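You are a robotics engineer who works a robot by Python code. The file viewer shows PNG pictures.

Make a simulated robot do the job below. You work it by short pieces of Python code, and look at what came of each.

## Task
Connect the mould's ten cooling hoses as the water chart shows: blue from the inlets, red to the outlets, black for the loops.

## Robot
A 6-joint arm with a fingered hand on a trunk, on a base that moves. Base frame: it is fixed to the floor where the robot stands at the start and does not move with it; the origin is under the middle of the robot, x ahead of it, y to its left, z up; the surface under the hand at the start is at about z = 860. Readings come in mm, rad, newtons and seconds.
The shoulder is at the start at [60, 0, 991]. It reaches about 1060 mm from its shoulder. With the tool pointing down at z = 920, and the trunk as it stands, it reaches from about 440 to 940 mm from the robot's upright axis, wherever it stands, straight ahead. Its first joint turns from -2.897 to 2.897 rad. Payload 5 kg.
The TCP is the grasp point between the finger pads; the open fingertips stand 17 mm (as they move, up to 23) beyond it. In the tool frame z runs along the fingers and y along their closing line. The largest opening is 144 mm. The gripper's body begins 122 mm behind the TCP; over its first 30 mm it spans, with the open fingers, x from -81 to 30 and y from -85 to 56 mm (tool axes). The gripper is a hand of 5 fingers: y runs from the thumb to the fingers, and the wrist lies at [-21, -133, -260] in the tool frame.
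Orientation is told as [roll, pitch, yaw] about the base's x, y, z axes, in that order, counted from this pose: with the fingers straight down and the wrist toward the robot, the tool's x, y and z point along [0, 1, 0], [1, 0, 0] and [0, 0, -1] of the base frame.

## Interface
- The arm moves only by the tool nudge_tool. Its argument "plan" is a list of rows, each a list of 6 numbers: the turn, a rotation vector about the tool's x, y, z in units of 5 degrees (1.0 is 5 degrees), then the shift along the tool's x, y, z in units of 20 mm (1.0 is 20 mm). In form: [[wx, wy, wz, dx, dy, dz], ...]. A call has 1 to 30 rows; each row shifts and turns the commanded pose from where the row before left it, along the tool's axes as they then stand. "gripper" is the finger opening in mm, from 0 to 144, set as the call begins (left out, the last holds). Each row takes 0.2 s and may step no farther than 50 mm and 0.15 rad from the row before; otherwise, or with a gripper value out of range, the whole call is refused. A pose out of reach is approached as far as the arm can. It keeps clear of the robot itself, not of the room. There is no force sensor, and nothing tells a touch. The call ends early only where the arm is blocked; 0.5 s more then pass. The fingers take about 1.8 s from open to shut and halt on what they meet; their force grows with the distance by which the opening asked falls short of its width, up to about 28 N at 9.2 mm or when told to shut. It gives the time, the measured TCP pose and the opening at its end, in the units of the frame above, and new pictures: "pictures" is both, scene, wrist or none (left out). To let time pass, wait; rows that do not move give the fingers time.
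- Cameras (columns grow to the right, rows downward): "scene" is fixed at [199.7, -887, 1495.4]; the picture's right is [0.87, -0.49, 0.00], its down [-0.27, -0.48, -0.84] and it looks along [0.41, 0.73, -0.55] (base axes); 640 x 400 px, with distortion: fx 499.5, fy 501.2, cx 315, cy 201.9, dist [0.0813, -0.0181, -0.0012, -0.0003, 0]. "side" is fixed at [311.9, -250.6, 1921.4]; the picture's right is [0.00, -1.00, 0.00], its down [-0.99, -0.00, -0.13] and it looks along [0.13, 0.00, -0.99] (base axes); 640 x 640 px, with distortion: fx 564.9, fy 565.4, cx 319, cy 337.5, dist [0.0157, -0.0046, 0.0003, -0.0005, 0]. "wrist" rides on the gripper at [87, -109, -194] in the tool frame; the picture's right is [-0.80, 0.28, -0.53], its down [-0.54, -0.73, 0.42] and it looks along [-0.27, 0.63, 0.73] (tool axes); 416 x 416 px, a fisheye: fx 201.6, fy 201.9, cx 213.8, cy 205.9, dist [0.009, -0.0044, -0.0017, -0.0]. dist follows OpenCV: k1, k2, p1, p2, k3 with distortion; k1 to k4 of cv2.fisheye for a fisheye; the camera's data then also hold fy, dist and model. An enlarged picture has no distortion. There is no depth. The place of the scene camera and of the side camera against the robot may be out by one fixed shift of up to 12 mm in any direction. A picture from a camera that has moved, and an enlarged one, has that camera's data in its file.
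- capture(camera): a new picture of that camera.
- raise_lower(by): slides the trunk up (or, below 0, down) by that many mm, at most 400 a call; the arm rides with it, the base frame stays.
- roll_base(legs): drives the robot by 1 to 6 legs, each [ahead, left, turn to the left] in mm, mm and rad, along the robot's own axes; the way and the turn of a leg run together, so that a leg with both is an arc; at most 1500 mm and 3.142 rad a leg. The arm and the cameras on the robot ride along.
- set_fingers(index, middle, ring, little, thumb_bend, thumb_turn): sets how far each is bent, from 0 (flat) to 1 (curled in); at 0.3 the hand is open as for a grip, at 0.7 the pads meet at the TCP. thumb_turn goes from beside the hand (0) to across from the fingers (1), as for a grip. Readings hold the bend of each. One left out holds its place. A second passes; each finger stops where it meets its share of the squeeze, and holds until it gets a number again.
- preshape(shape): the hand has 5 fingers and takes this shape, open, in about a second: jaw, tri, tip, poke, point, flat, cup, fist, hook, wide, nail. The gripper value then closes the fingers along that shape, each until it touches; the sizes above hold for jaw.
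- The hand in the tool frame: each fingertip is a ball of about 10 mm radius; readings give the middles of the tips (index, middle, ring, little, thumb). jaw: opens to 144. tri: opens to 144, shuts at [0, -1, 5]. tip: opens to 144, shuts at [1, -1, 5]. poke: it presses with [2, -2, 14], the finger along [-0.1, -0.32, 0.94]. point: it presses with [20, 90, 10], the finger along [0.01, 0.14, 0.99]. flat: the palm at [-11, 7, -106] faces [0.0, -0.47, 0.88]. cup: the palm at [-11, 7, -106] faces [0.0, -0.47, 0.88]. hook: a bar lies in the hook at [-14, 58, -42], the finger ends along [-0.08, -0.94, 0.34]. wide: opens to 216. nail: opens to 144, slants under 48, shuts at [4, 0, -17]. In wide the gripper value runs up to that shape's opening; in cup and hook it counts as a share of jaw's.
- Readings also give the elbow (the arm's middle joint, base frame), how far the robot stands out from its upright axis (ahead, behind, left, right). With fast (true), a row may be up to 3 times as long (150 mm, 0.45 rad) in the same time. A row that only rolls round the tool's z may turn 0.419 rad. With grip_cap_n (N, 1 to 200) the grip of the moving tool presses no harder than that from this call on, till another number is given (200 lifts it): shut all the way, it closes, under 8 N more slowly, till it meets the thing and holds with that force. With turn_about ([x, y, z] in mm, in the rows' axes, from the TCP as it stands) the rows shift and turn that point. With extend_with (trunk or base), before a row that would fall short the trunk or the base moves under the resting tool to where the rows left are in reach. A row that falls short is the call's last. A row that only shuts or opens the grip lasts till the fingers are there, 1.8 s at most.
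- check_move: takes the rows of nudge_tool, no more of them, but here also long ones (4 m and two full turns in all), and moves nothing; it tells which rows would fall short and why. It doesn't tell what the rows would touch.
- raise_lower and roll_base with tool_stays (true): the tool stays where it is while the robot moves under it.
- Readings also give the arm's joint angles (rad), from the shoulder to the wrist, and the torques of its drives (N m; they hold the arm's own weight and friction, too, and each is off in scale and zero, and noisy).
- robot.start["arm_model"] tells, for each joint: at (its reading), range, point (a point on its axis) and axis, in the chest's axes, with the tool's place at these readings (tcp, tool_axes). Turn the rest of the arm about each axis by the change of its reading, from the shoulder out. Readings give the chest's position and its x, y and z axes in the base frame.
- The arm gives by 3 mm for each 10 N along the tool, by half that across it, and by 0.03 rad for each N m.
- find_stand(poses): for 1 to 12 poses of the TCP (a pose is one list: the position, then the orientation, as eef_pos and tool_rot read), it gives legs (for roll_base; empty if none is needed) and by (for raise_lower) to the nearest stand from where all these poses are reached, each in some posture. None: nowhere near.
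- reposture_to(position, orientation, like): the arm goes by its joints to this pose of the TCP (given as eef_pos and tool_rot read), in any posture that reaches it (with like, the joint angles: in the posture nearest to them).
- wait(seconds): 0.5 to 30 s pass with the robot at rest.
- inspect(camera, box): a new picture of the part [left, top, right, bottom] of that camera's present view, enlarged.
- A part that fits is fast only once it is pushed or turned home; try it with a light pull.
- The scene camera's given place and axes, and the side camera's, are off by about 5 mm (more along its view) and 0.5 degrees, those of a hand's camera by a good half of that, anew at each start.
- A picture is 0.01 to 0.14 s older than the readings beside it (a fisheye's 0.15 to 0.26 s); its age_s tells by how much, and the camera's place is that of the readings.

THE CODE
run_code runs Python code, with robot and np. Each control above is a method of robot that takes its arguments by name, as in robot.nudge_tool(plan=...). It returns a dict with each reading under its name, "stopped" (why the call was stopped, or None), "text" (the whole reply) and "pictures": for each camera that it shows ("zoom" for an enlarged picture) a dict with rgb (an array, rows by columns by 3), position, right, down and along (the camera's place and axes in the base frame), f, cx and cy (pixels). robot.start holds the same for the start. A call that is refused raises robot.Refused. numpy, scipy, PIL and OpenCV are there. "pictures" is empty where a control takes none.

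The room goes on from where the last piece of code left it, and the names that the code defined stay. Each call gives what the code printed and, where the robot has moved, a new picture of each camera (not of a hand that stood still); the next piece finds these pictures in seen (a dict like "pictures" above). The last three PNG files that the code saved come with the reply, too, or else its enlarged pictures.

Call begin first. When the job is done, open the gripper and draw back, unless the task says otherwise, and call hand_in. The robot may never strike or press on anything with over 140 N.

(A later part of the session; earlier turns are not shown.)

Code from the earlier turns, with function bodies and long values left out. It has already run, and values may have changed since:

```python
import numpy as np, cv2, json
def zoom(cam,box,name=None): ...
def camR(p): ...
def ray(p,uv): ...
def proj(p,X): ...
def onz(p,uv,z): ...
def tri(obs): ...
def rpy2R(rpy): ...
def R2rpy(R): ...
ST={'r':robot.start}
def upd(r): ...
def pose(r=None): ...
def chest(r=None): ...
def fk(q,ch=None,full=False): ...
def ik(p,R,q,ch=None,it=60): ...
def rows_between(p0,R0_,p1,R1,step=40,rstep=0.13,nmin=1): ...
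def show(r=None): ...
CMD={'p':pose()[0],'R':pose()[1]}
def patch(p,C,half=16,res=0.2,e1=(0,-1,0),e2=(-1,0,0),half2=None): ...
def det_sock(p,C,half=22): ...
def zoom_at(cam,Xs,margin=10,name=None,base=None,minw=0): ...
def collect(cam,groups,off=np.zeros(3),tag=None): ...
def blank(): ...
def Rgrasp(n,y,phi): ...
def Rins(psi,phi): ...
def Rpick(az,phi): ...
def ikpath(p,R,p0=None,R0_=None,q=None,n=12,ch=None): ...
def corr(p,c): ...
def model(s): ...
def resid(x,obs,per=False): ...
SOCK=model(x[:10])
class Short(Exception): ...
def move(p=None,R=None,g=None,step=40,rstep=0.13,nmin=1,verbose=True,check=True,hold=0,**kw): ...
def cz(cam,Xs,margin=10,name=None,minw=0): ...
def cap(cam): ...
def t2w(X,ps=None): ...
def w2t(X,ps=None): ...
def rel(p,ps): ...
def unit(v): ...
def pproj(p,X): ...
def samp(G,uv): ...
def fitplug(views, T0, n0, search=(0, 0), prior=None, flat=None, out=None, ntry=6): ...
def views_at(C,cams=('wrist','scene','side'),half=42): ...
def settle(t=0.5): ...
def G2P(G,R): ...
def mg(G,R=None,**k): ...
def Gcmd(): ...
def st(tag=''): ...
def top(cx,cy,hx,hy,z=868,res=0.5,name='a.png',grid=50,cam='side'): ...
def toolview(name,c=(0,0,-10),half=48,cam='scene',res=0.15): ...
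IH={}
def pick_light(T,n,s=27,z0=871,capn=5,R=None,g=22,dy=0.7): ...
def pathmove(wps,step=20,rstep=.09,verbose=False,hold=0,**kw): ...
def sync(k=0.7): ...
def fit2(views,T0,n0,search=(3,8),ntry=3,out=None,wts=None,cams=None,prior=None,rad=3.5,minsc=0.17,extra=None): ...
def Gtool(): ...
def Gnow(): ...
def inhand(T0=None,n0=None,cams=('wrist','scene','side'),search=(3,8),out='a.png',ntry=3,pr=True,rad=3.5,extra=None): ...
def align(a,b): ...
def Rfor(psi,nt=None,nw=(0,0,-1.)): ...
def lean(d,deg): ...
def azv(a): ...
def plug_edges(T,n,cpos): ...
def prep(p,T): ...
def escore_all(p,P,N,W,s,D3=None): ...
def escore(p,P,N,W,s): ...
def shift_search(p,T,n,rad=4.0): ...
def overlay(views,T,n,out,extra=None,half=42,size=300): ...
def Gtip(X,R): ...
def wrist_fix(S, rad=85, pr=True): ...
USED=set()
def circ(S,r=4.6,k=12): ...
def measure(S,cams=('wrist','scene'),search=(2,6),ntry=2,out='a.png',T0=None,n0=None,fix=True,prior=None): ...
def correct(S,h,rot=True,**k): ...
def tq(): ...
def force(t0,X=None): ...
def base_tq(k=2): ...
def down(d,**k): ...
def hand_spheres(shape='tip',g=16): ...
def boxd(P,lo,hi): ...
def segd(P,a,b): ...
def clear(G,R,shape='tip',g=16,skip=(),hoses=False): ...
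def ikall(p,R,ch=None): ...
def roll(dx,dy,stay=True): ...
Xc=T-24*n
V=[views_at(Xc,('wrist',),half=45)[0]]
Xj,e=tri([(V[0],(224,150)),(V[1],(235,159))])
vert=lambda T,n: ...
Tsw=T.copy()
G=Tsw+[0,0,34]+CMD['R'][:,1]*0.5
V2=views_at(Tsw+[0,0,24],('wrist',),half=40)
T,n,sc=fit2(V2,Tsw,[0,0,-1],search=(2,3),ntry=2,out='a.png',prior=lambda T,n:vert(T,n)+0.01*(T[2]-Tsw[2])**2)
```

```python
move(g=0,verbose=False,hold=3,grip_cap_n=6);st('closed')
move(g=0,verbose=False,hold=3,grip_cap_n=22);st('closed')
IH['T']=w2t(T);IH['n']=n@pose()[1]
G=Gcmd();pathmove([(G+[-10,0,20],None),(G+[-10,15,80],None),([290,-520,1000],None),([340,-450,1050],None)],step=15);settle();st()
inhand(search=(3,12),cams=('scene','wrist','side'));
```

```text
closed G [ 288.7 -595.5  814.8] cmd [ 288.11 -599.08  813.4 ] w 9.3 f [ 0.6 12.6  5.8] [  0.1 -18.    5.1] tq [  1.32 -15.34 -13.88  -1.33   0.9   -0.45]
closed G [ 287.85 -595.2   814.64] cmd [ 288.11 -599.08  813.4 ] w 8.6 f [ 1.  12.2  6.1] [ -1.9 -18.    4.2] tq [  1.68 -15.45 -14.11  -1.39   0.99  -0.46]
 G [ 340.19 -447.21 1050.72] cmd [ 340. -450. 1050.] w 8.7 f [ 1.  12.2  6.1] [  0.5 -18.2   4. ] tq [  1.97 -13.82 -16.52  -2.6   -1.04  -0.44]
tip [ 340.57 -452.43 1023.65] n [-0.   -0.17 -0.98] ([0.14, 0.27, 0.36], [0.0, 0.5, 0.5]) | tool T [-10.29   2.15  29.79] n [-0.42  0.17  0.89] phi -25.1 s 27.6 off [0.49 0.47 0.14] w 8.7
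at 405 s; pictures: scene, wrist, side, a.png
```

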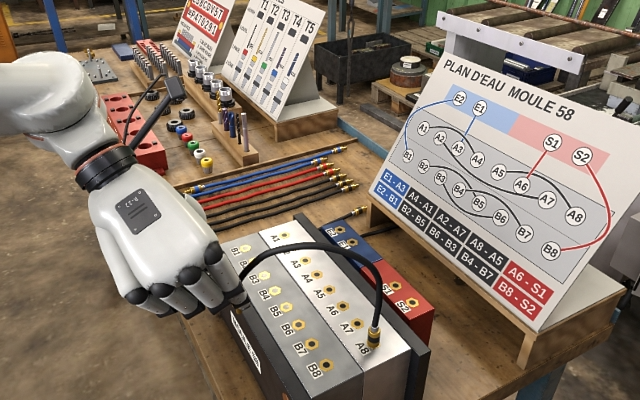

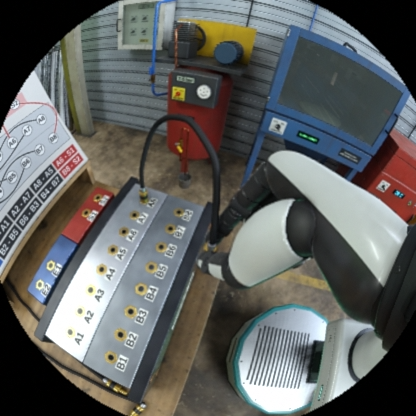

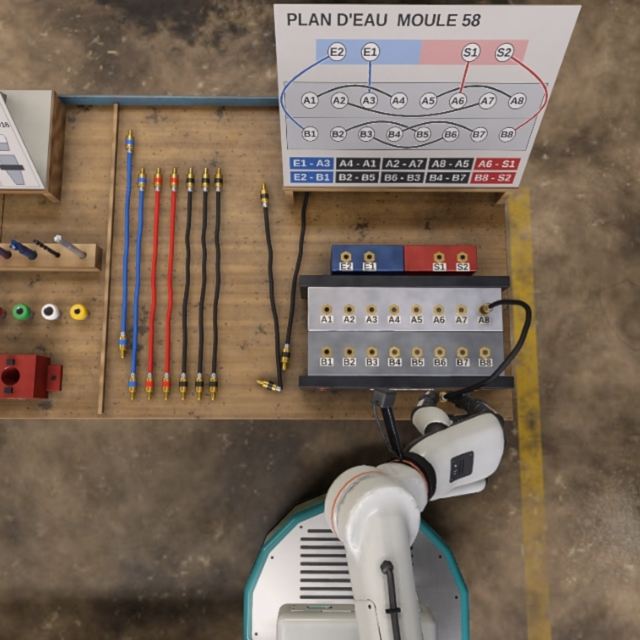

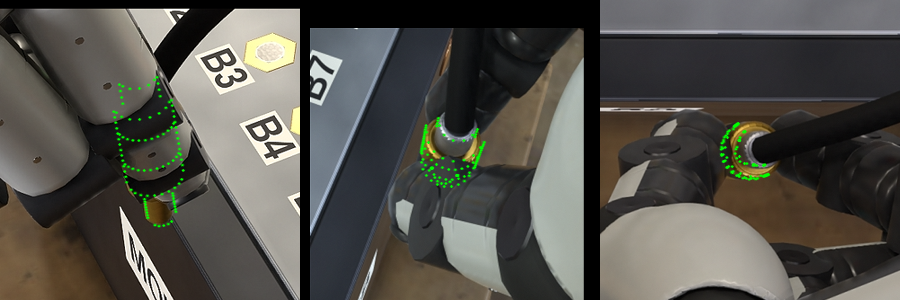

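```python
S=SOCK['A5']
wps=[([420,-410,1060],Rins(-120,-25)),([480,-415,1050],Rins(-165,-25))]
for G_,R_ in wps: print(clear(G_,R_))
pathmove(wps,step=15,rstep=.07);settle();st();print(ST['r']['joint angles'])
inhand(search=(5,15),cams=('scene','wrist','side'),ntry=4);
cz('scene',[Gnow()+[0,0,100],S,SOCK['A8']],25,'b.png');
```

```text
{'mould': 76, 'A8': 130, 'manifold': 142}
{'mould': 66, 'manifold': 86, 'A8': 112}
Traceback (most recent call last):
  File "code67", line 5, in <module>
    pathmove(wps,step=15,rstep=.07);settle();st();print(ST['r']['joint angles'])
    ~~~~~~~~^^^^^^^^^^^^^^^^^^^^^^^
  File "code42", line 8, in pathmove
    if 'would fall short' in t: raise Short(t)
                                ^^^^^^^^^^^^^^
Short: would fall short: row 16, 17, 18, 19, 20 (row 16: joint 5 at its end (1 is at the shoulder); short by 7.0 mm and 0.07 rad; no clear posture reaches the last pose from here; it does with the base 100.0 mm ahead and 0.0 to the left and the trunk moved by 150.0; it does with the tool turned by [0.122, -0.454, 0.227] rad about the base axes; with extend_with the robot looks for a place from which the rows are in reach)
at 405 s; pictures: scene, wrist, side
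```

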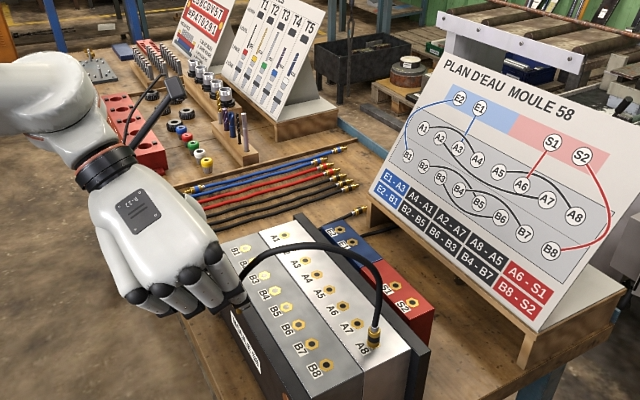

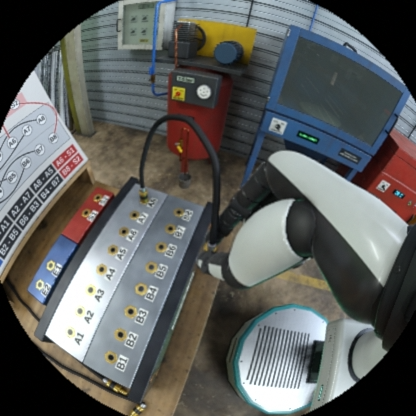

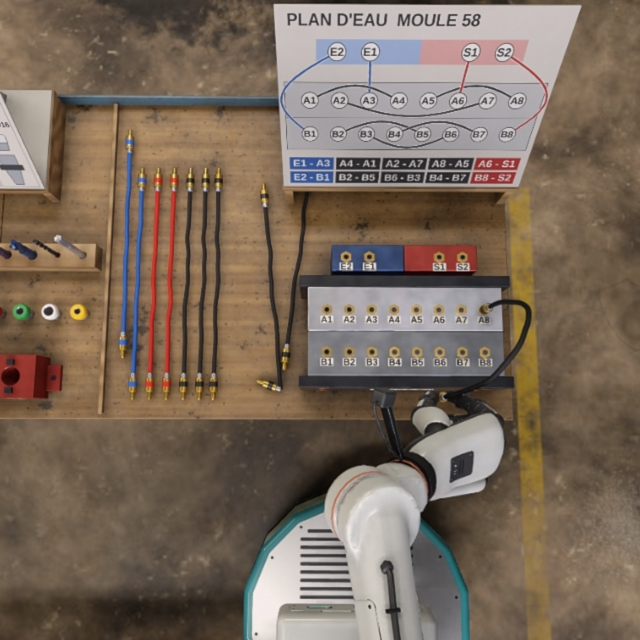

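```python
pathmove(wps[:1],step=15,rstep=.07)
roll(130,90)
pathmove([([480,-415,1045],Rins(-155,-25))],step=15,rstep=.07);settle();st();print(ST['r']['joint angles'])
inhand(search=(5,15),cams=('scene','wrist','side'),ntry=4);
cz('scene',[Gnow()+[0,0,100],S,SOCK['A8']],25,'b.png');
```

```text
base [-110.2, -279.0, -0.005] None [-0.117, -0.065, 0.0, 1.864, -1.325, 1.808, 1.916]
 G [ 483.   -414.47 1045.28] cmd [ 480. -415. 1045.] w 8.7 f [ 2.2 12.7  5.6] [  1.5 -17.7   3.7] tq [  2.29 -24.28 -14.88  -2.3   -0.69  -0.39]
[-0.072, 0.429, 0.0, 1.286, -1.555, 2.461, 1.909]
tip [ 483.28 -413.94 1012.28] n [ 0.03 -0.02 -1.  ] ([0.41, 0.3, 0.03], [0.5, 1.5, 0.0]) | tool T [-12.56  -3.07  34.33] n [-0.4  -0.02  0.92] phi -23.7 s 33.0 off [-1.18  0.03 -0.52] w 8.7
at 415 s; pictures: scene, wrist, side, a.png, b.png
```

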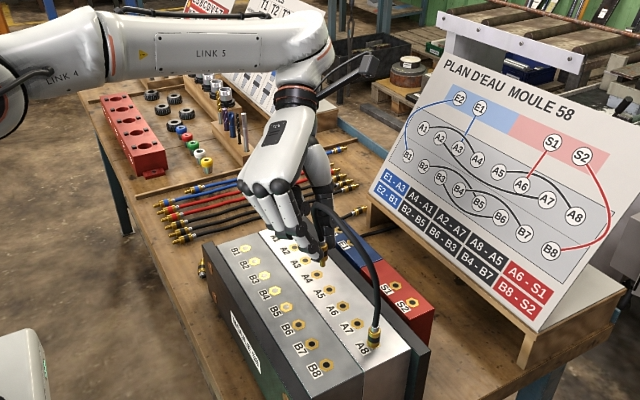

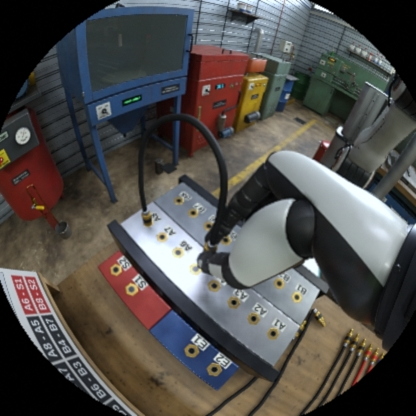

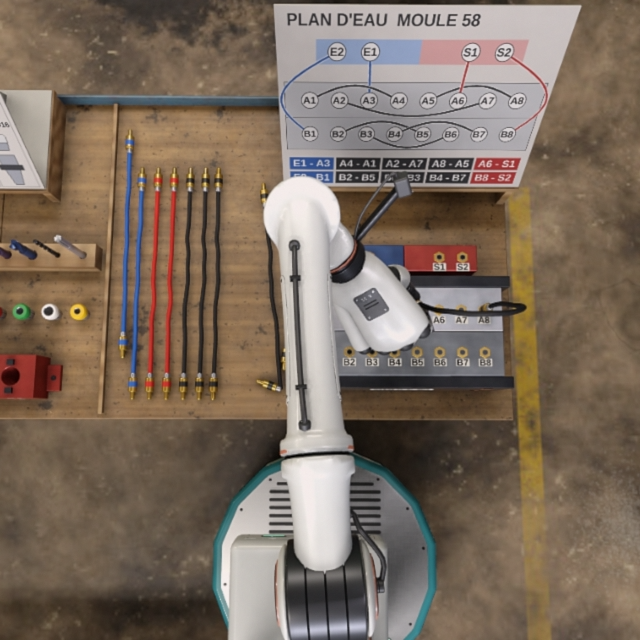

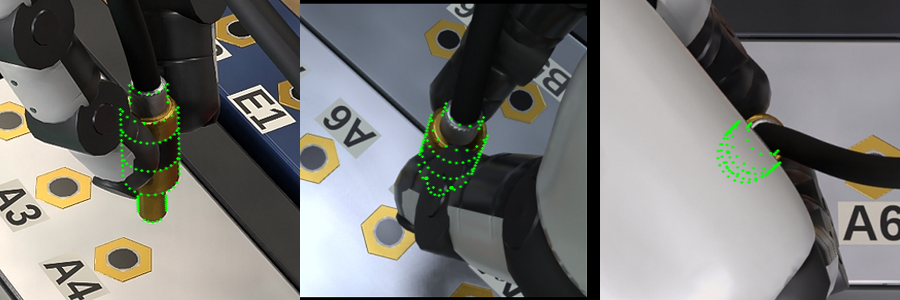

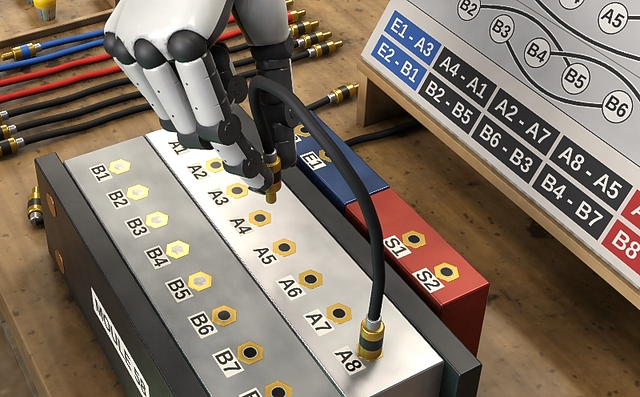

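```python
sync();IH['Tw']=t2w(IH['T']);IH['nw']=pose()[1]@IH['n']
correct(S,14,step=12,rstep=.05);settle();measure(S,search=(2,6),cams=('scene','wrist'))
correct(S,3,step=6);settle();measure(S,search=(1.5,4),cams=('scene','wrist'),out='b.png');print(clear(Gcmd()-[0,0,17],CMD['R']))
```

```text
wrist fix 3 [ 1.   -1.63  1.14] res [0.11 0.03 0.11]
tip-socket [-0.69 -0.85 14.53] n [ 0.    0.01 -1.  ] tilt 0.6 ([0.43, 0.29], [0.4, 0.4]) | tool T [-10.09  -0.92  32.9 ] n [-0.4  -0.02  0.91] w 8.7
wrist fix 3 [ 1.6  -0.42  0.73] res [0.13 0.04 0.13]
tip-socket [0.47 0.44 3.37] n [ 0.  0. -1.] tilt 0.1 ([0.42, 0.3], [0.2, 0.2]) | tool T [-10.89  -2.27  32.7 ] n [-0.4  -0.02  0.92] w 8.7
{'mould': 4, 'manifold': 45, 'A8': 89}
at 418 s; pictures: scene, wrist, side, a.png, b.png
```

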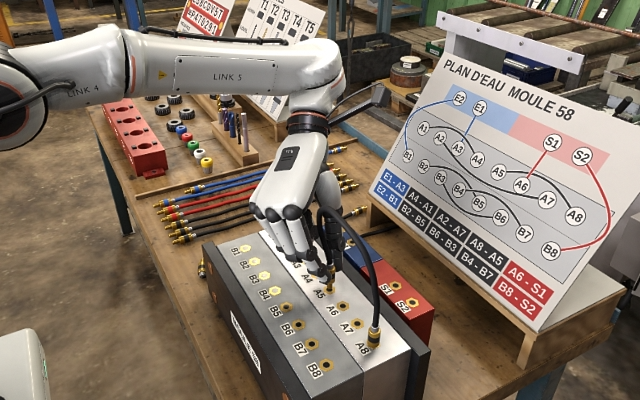

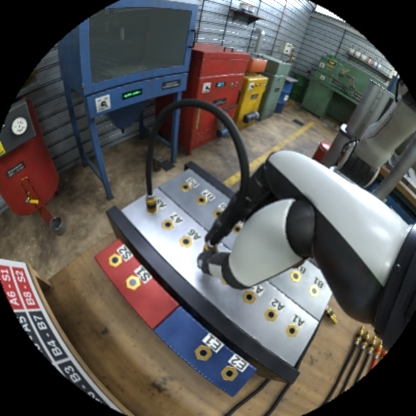

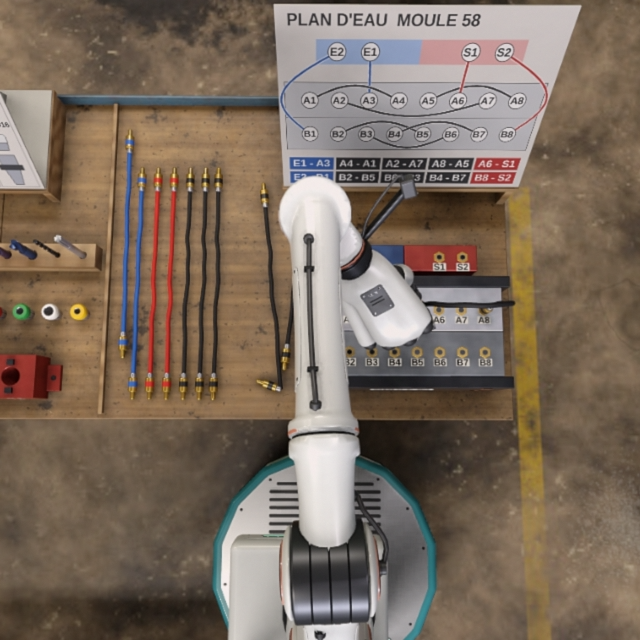

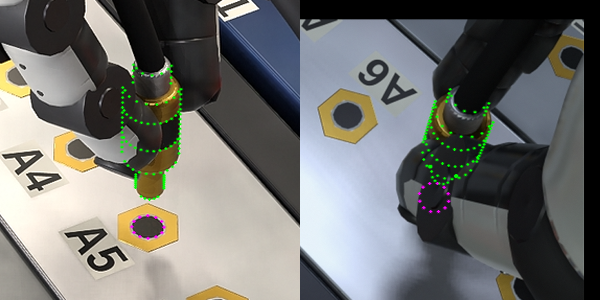

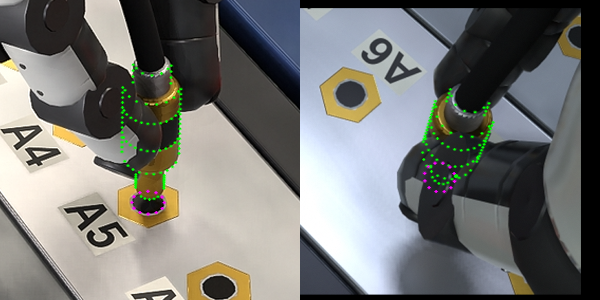

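```python
def push(S,h0,Fmax=20,cmax=31,step=2.5,capn=None,Fmiss=8):
    if capn: move(g=0,verbose=False,hold=2,grip_cap_n=capn)
    t0=base_tq();z0=pose()[0][2];zc0=CMD['p'][2];IH['t0']=t0;IH['z0']=z0+0;IH['zc0']=zc0;IH['h0']=h0;log=[]
    while zc0-CMD['p'][2]-h0<cmax-3:
        down(step);F=force(t0);c=zc0-CMD['p'][2]-h0;a=z0-pose()[0][2]-h0;log.append('%.1f/%.1f F(%.0f,%.0f,%.0f) w%.1f'%(c,a,*F,ST['r']['grip_width']))
        if a<4 and F[2]>Fmiss: log.append('MISS?');break
        if F[2]>Fmax or (a>13.3 and F[2]>9):break
        if c>8: step=2.0
    print(' | '.join(log))
def seated(S,out='b.png',cams=('scene','wrist')):
    # depth of the plug, assuming it stands on the socket's axis
    V=views_at(S+[0,0,12],cams,half=36);res=[]
    for c,p in zip(cams,V):
        if c=='wrist':p['position']=p['position']+wrist_fix(S,pr=False)
        prep(p,S);n=np.array([0,0,-1.]);ds=np.arange(0,16,0.25);P,N,W=plug_edges(S+[0,0,-14],n,np.array(p['position']))
        k=(P[:,2]>S[2]-.5);sc=escore_all(p,P[k],N[k],W[k],0.5,np.c_[0*ds,0*ds,14-ds]);res.append((float(ds[np.argmax(sc)]),round(float(sc.max()),2)))
    print('depth by view',dict(zip(cams,res)));overlay(V,S+[0,0,-res[0][0]],n,out,half=30);return res
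correct(S,2,rot=False);push(S,2,capn=28);settle();seated(S)
```

```text
0.5/0.6 F(0,0,-0) w7.6 | 3.0/3.1 F(-1,-0,2) w7.6 | 5.5/4.8 F(-1,-0,4) w7.6 | 8.0/5.6 F(-2,1,7) w7.6 | 10.5/9.0 F(-2,-0,6) w7.6 | 12.5/9.2 F(-2,-1,8) w7.6 | 14.5/11.1 F(-2,-1,11) w7.7 | 16.5/10.1 F(-2,-1,13) w7.7 | 18.5/11.6 F(-2,-0,15) w7.7 | 20.5/15.1 F(-2,-0,12) w7.7
depth by view {'scene': (15.25, 0.39), 'wrist': (6.25, 0.36)}
at 426 s; pictures: scene, wrist, side, b.png
```

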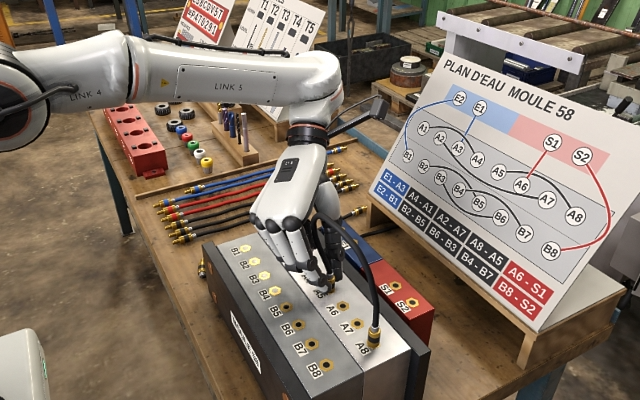

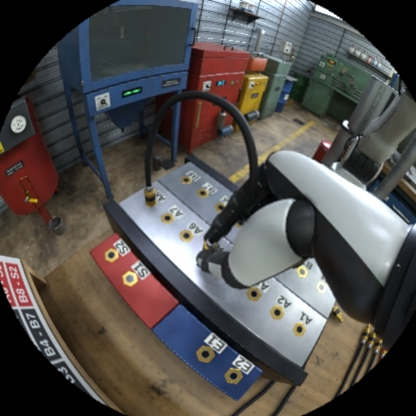

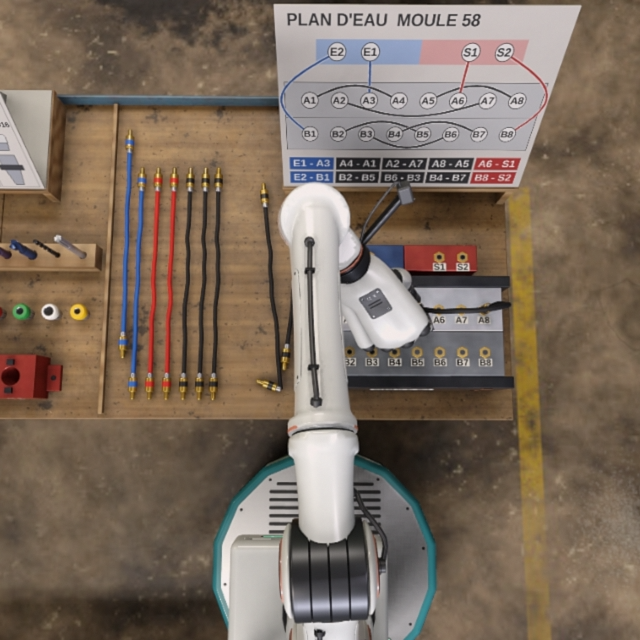

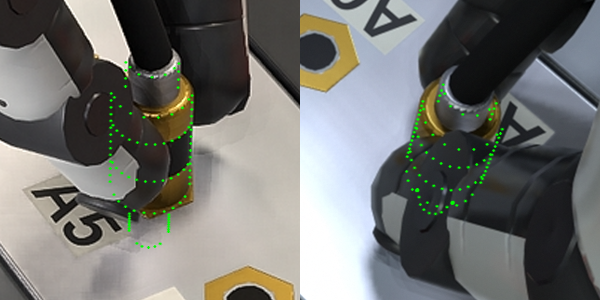

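```python
def pull(Fpull=6):
    t0=IH['t0'];log=[];zs=pose()[0][2]
    for i in range(10):
        down(-3 if i<2 else -2);F=force(t0);log.append('%.1f F%.0f'%(pose()[0][2]-zs,F[2]))
        if F[2]<-Fpull or pose()[0][2]-zs>5:break
    print('pull',' | '.join(log));ok=F[2]<-Fpull+1 and pose()[0][2]-zs<4
    if ok: down(min(5,-F[2]*0.55))
    return ok
ok=pull()
if ok:
    move(g=26,verbose=False,hold=3,grip_cap_n=200);USED.add('A5');G=Gcmd();b=-CMD['R'][:,0].copy();b[2]=0;b=unit(b)
    pathmove([(G+b*20+[0,0,12],None),(G+b*70+[0,0,50],None),(G+b*110+[0,0,130],Rins(-130,-15))],step=15);settle(1)
    seated(SOCK['A5']);seated(SOCK['A8'],out='c.png');cz('scene',[S+[0,0,170],SOCK['A8'],SOCK['A3']],25,'a.png');
```

```text
pull 0.2 F7 | 0.5 F3 | 0.8 F-2 | 1.1 F-5 | 2.6 F-11
depth by view {'scene': (13.5, 0.74), 'wrist': (14.5, 0.67)}
depth by view {'scene': (15.0, 0.78), 'wrist': (13.25, 0.71)}
at 435 s; pictures: scene, wrist, side, b.png, c.png, a.png
```

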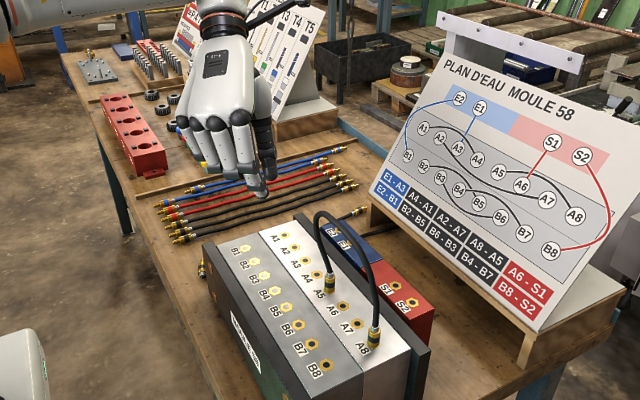

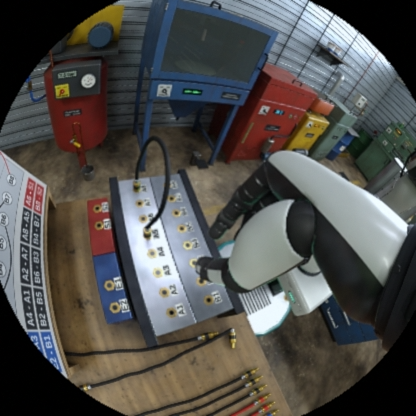

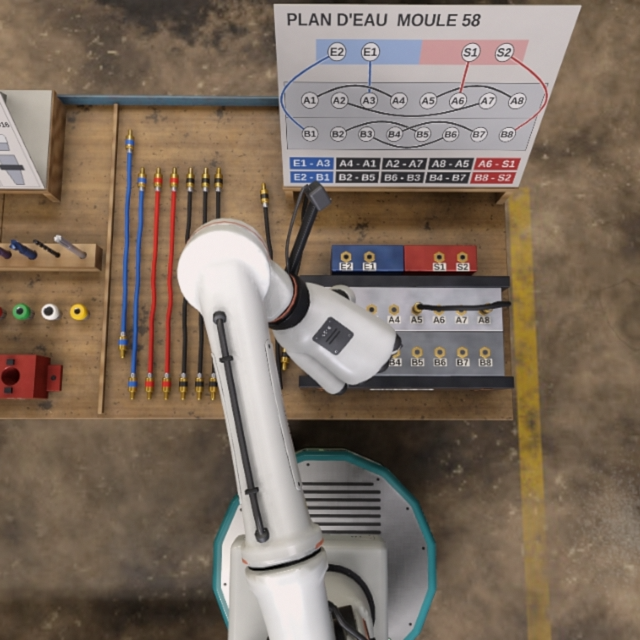

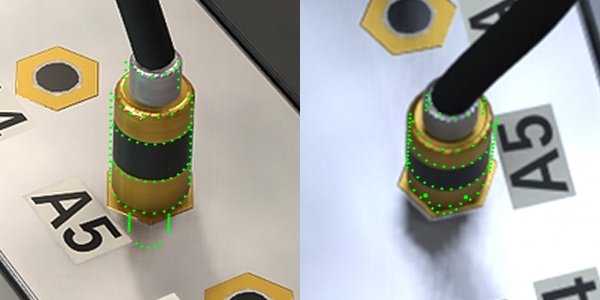

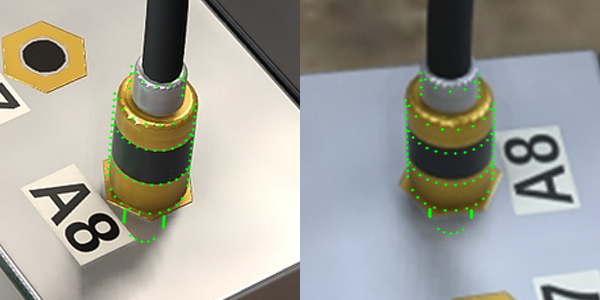

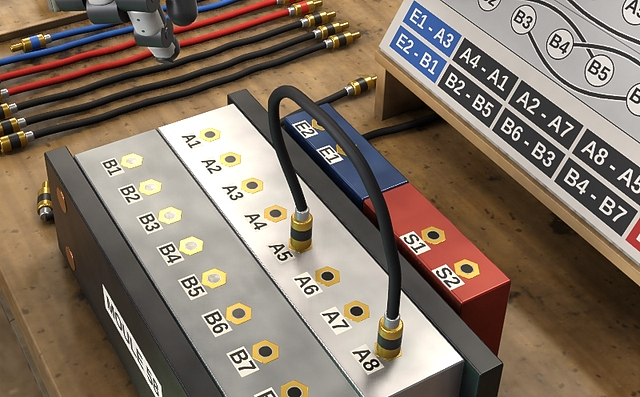

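```python
def ydir(n): return np.cross(n,[0,0,1.])
pathmove([([400,-200,1120],Rins(-90,0)),([400,-100,1100],Rins(0,0)),([395,0,1040],Rins(80,0))],step=35,rstep=.13,gripper=20)
mg([400,15,960],Rpick(180,90),verbose=False);settle();sync();print(ST['r']['joint angles'])
T,n=inhand([339,19,868.5],[-1,0,0],cams=('wrist','scene'),search=(4,6),ntry=2)
cz('wrist',[[340,-80,868],[340,100,868],[420,100,868]],10,'b.png');
```

```text
[-0.333, 0.169, 0.0, 1.758, 0.344, 1.283, -1.888]
tip [339.25  21.99 868.66] n [-1. -0.  0.] ([0.55, 0.57], [0.0, 0.0]) | tool T [59.58  5.31 97.61] n [ 1.   -0.01 -0.  ] phi 90.2 s 58.9 off [ 0.39  6.74 93.17] w 19.6
at 443 s; pictures: scene, wrist, side, a.png, b.png
```

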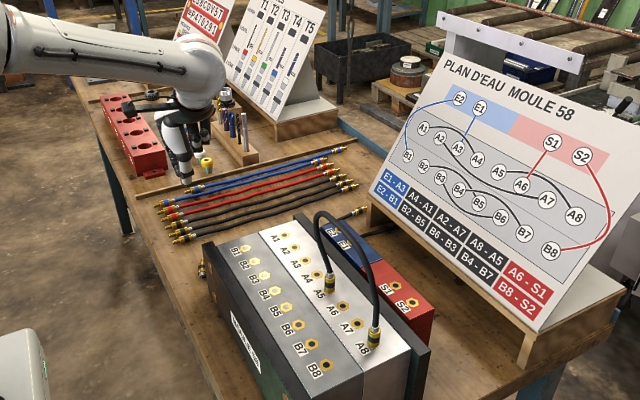

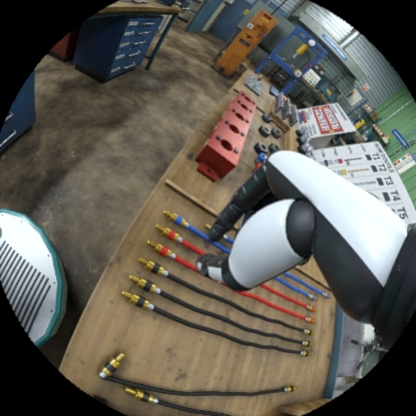

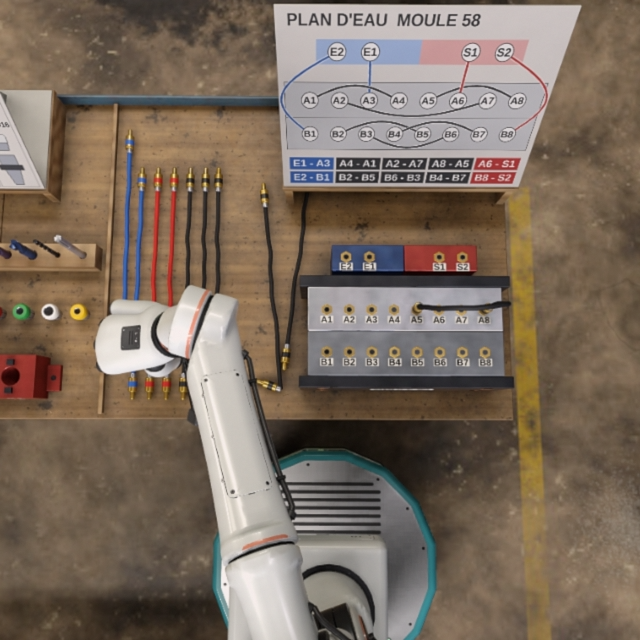

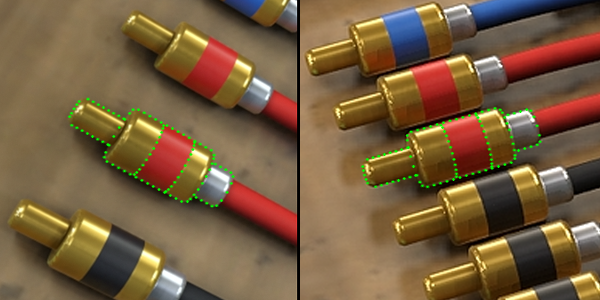

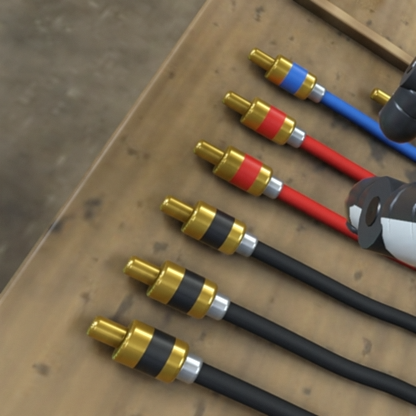

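```python
def pick_light(T,n,s=27,z0=870.5,capn=5,R=None,g=20,dy=0.7):
    az=np.degrees(np.arctan2(n[1],n[0]));R=Rpick(az,90) if R is None else R
    G=T-s*n+R[:,1]*dy;G[2]=z0+30;mg(G,R,verbose=False,g=g,grip_cap_n=200,hold=1);sync(0.6);mg(G,R,verbose=False);t0=base_tq(1)
    G[2]=z0+12;mg(G,verbose=False,step=15);G[2]=z0;mg(G,verbose=False,step=3,hold=1);F=force(t0,Gnow());print('down',Gnow(),'F',F,'w',ST['r']['grip_width'])
    for _ in range(2):
        if F[2]<2.5: G[2]-=1;mg(G,verbose=False,hold=1);F=force(t0,Gnow());print('down',Gnow(),'F',F)
    move(g=0,verbose=False,hold=3,grip_cap_n=capn);w1=ST['r']['grip_width']
    G[2]=z0+7;mg(G,verbose=False,step=3,hold=1);print('closed w',w1,'lifted w',ST['r']['grip_width'],Gnow())
    return ST['r']['grip_width']>7
def to_edge(y,x=268):
    G=Gcmd();pathmove([([x+20,y,877],Rpick(180,90)),([x,y,875],None),([x,y,869],None)],step=10);w=ST['r']['grip_width']
    move(g=30,verbose=False,hold=3,grip_cap_n=200);mg([x+10,y,935],verbose=False,step=15);settle(1);print('edge w',w)
if pick_light(T,n,g=17):
    to_edge(20)
    cz('scene',[[240,20,860],[290,20,790],[400,20,870]],15,'a.png');cz('wrist',[[240,20,860],[290,20,790],[400,20,870]],10,'b.png');
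```

```text
down [367.55  22.35 872.55] F [-0.43  0.46  6.73] w 17.8
closed w 10.1 lifted w 10.8 [367.68  22.84 876.65]
edge w 6.0
at 456 s; pictures: scene, wrist, side, a.png, b.png
```

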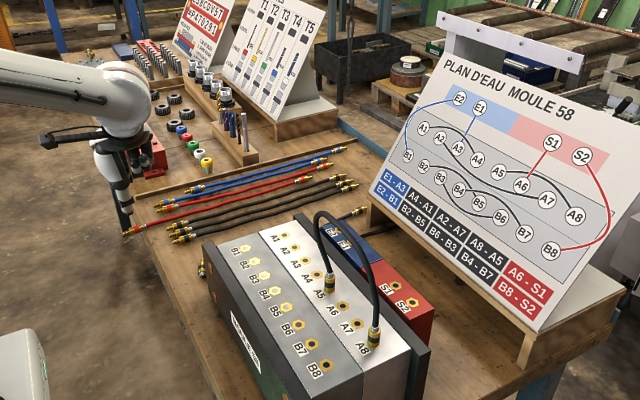

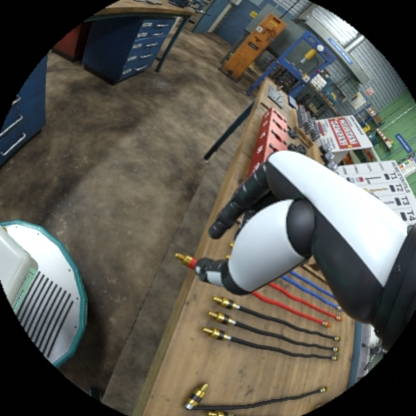

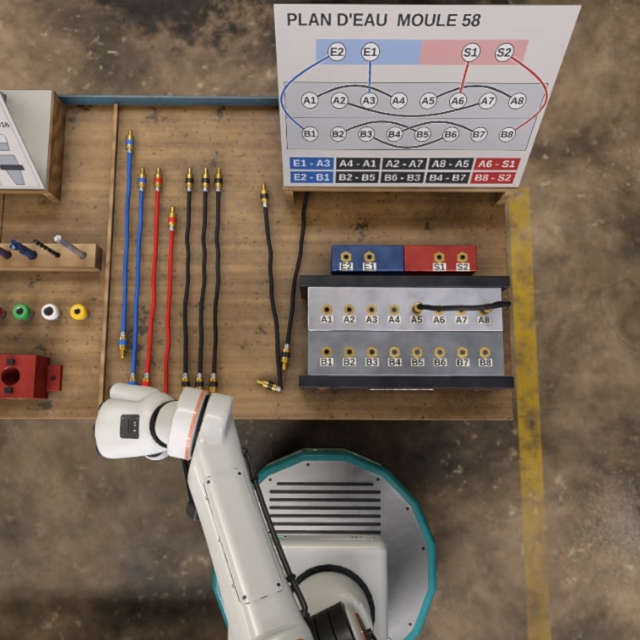

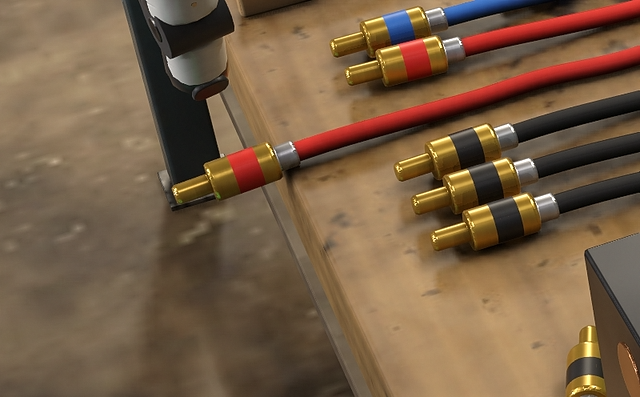

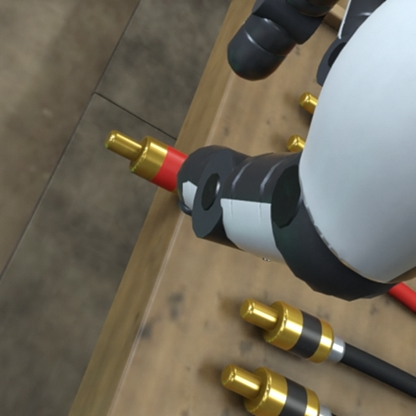

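```python
mg([300,20,945],verbose=False);settle();sync()
T,n=inhand([260,20,861],[-1,0,-.08],cams=('wrist','scene'),search=(8,10),ntry=3)
def tug(T,n,xtip=240):
    az=np.degrees(np.arctan2(n[1],n[0]));R=Rpick(az,90);G=T-21*n+R[:,1]*.7
    pathmove([(G+[0,0,25],R),(G,None)],step=12,gripper=28);move(g=0,verbose=False,hold=2,grip_cap_n=8)
    mg(G+[xtip-T[0],0,1],verbose=False,step=8);print('tug w',ST['r']['grip_width']);move(g=30,verbose=False,hold=3,grip_cap_n=200);mg(Gcmd()+[15,0,60],verbose=False,step=20)
    return T+[xtip-T[0],0,-5]
T=tug(T,n)
def tri_pre(T):
    upd(robot.preshape(shape='tri'));mg(T+[60,0,75],Rpick(180,62),g=30,verbose=False,hold=3);settle();sync()
    return inhand(T,[-1,0,-.2],cams=('wrist','scene','side'),search=(6,12),ntry=3)
T,n=tri_pre(T)
```

```text
tip [260.84  20.95 863.18] n [-1.   -0.02 -0.06] ([0.57, 0.55], [0.0, 0.1]) | tool T [39.2   1.1  86.66] n [ 1.   -0.02  0.05] phi 86.9 s 43.8 off [-4.27  2.81 79.33] w 28.4
tug w 14.4
tip [241.5   21.21 855.1 ] n [-0.98 -0.01 -0.18] ([0.51, 0.54, 0.53], [0.6, 0.6, 1.6]) | tool T [16.8  -1.3  99.39] n [ 0.78 -0.02  0.62] phi 51.7 s 72.2 off [-39.7    0.04  50.32] w 30.5
at 469 s; pictures: scene, wrist, side, a.png
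```

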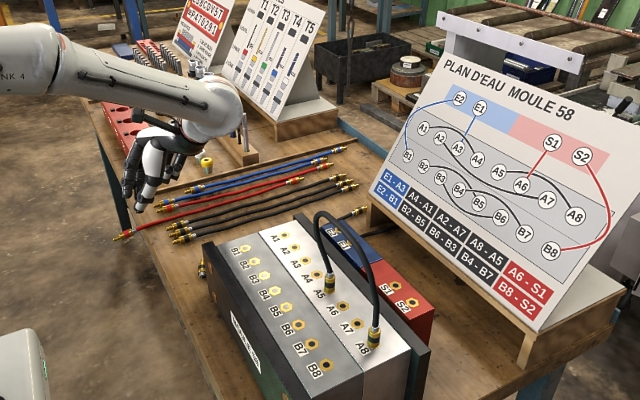

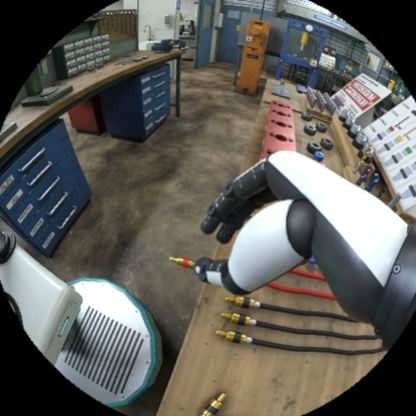

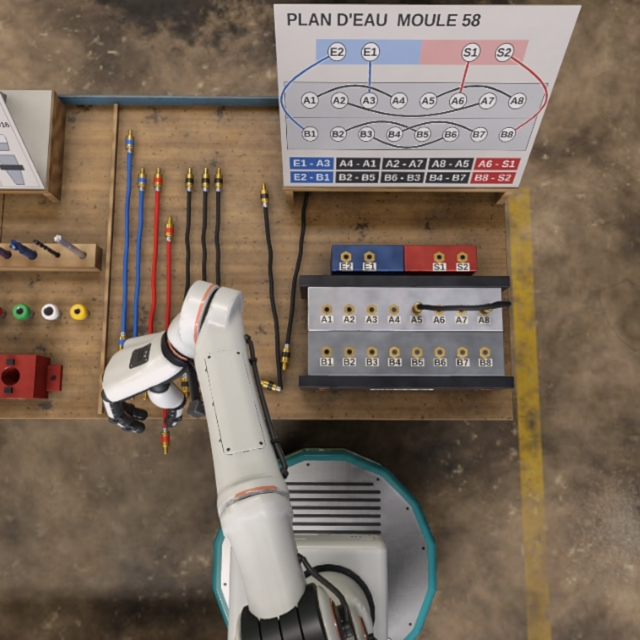

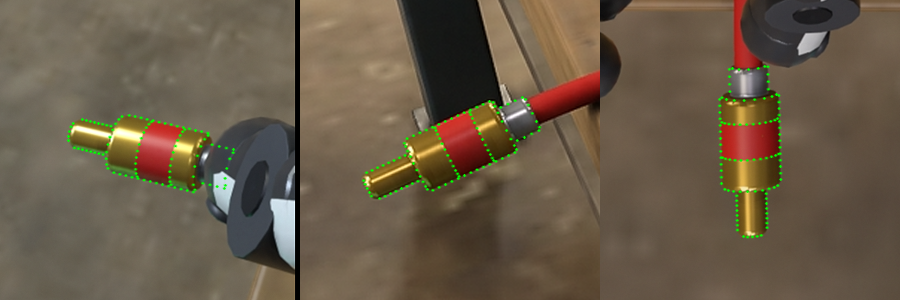

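```python
def tri_grip(T,n,tilt=64,s=33,capn=20,dz=0.8):
    az=np.degrees(np.arctan2(n[1],n[0]));R=Rpick(az,tilt);G=T-s*n+R[:,1]*0.5+[0,0,dz]
    mg(G+[0,0,25],R,verbose=False,g=28,hold=1);sync(.6);mg(G+[0,0,10],R,verbose=False,step=15);mg(G,verbose=False,step=4,hold=1)
    IH['T']=w2t(T);IH['n']=n@pose()[1]
    move(g=0,verbose=False,hold=2,grip_cap_n=6);w=ST['r']['grip_width'];move(g=0,verbose=False,hold=3,grip_cap_n=capn);settle()
    f=ST['r']['fingertips'];print('w',w,ST['r']['grip_width'],f[0],f[1],f[4])
    return inhand(search=(2,10),ntry=2)
T,n=tri_grip(T,n)
```

```text
w 7.9 6.0 [11.8, 10.8, 5.1] [-11.5, 12.0, 6.1] [1.7, -16.0, 3.8]
tip [242.35  19.23 850.7 ] n [-0.96 -0.03 -0.27] ([0.34, 0.34, 0.32], [0.2, 0.8, 0.3]) | tool T [25.   -3.35 29.25] n [ 0.74 -0.01  0.67] phi 48.1 s 34.3 off [-1.47 -0.64  1.63] w 6.0
at 475 s; pictures: scene, wrist, side, a.png
```

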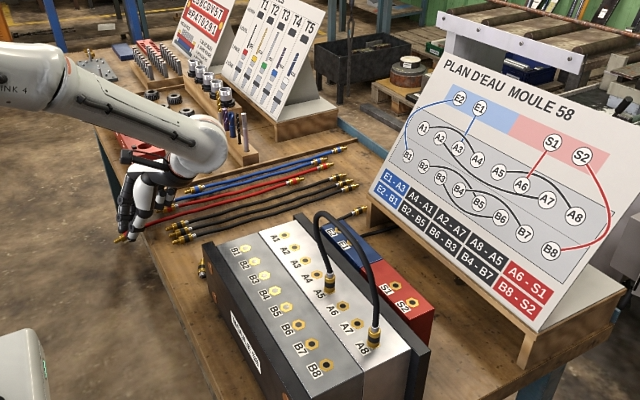

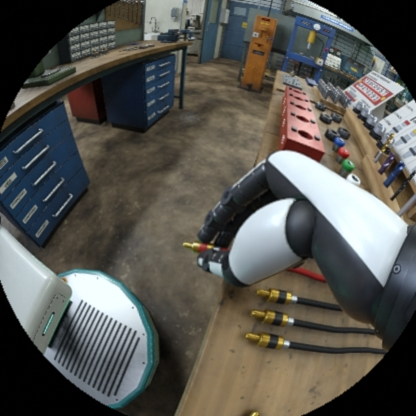

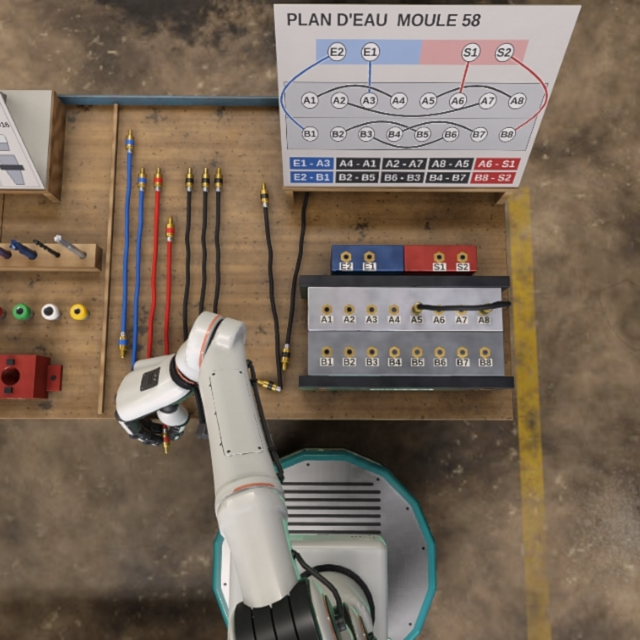

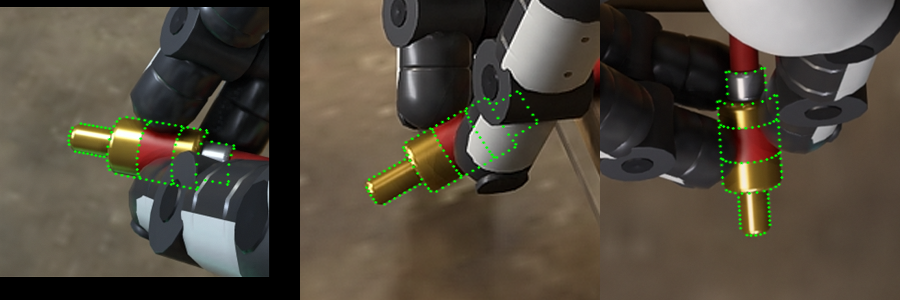

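```python
G=Gcmd()
pathmove([(G+[8,0,90],None),([335,0,1060],Rpick(180,90)),([420,-60,1190],Rins(70,15)),([430,-160,1240],Rfor(30))],step=22,rstep=.08);settle(1);sync()
f=ST['r']['fingertips'];print(f[0],f[1],f[4],ST['r']['joint angles'])
inhand(search=(4,15),ntry=3,cams=('wrist','scene'));
```

```text
[12.4, 4.8, 4.9] [-11.5, 11.7, 7.4] [0.6, -13.5, 4.6] [-0.663, -0.284, 0.0, 1.73, -1.22, 1.297, -0.351]
tip [ 431.44 -167.22 1203.94] n [-0.04  0.   -1.  ] ([0.33, 0.48], [0.1, 0.2]) | tool T [23.67 -0.47 34.81] n [ 0.76 -0.05  0.65] phi 49.5 s 36.6 off [-4.64  3.95  5.73] w 0.2
at 485 s; pictures: scene, wrist, side, a.png
```

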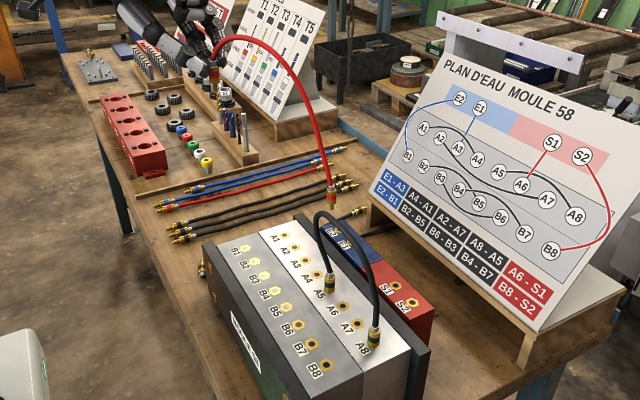

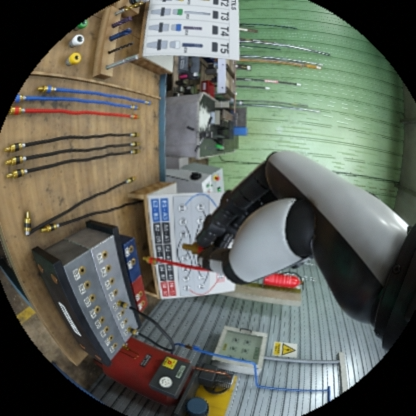

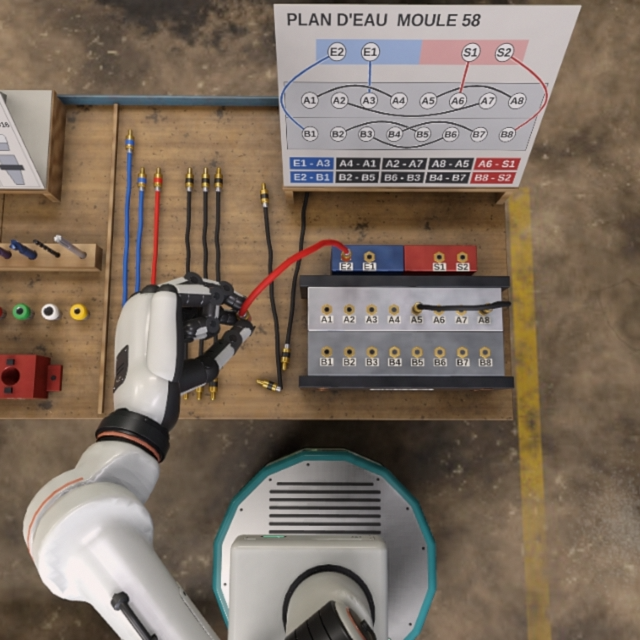

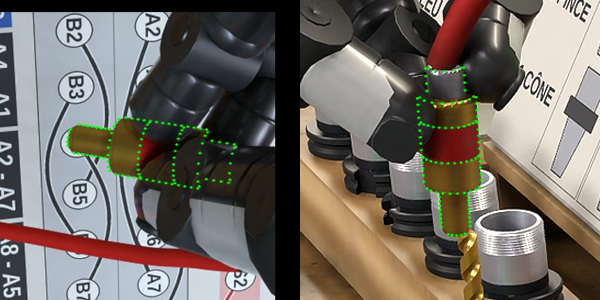

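```python
def fwd(psi): return azv(psi-90)
wps=[([430,-130,1275],Rfor(0,nw=lean(fwd(0),10))),([440,-110,1275],Rfor(-45,nw=lean(fwd(-45),14))),([450,-110,1255],Rfor(-90,nw=lean(fwd(-90),20)))]
pathmove(wps,step=15,rstep=.06);settle(1);st()
cz('scene',[Gnow(),[230,-110,950]],35,'a.png');
```

```text
Traceback (most recent call last):
  File "code77", line 4, in <module>
    pathmove(wps,step=15,rstep=.06);settle(1);st()
    ~~~~~~~~^^^^^^^^^^^^^^^^^^^^^^^
  File "code42", line 14, in pathmove
    if 'would fall short' in t: raise Short(t)
                                ^^^^^^^^^^^^^^
Short: would fall short: row 18, 19, 20, 21, 22, 23, 24, 25, 26, 27, 28, 29, 30 (row 18: joint 5 at its end (1 is at the shoulder); short by 3.0 mm and 0.07 rad; no clear posture reaches the last pose from here; it does with the base 212.0 mm ahead and 212.0 to the left and the trunk moved by 150.0; with extend_with the robot looks for a place from which the rows are in reach)
at 487 s; pictures: scene, wrist, side
```

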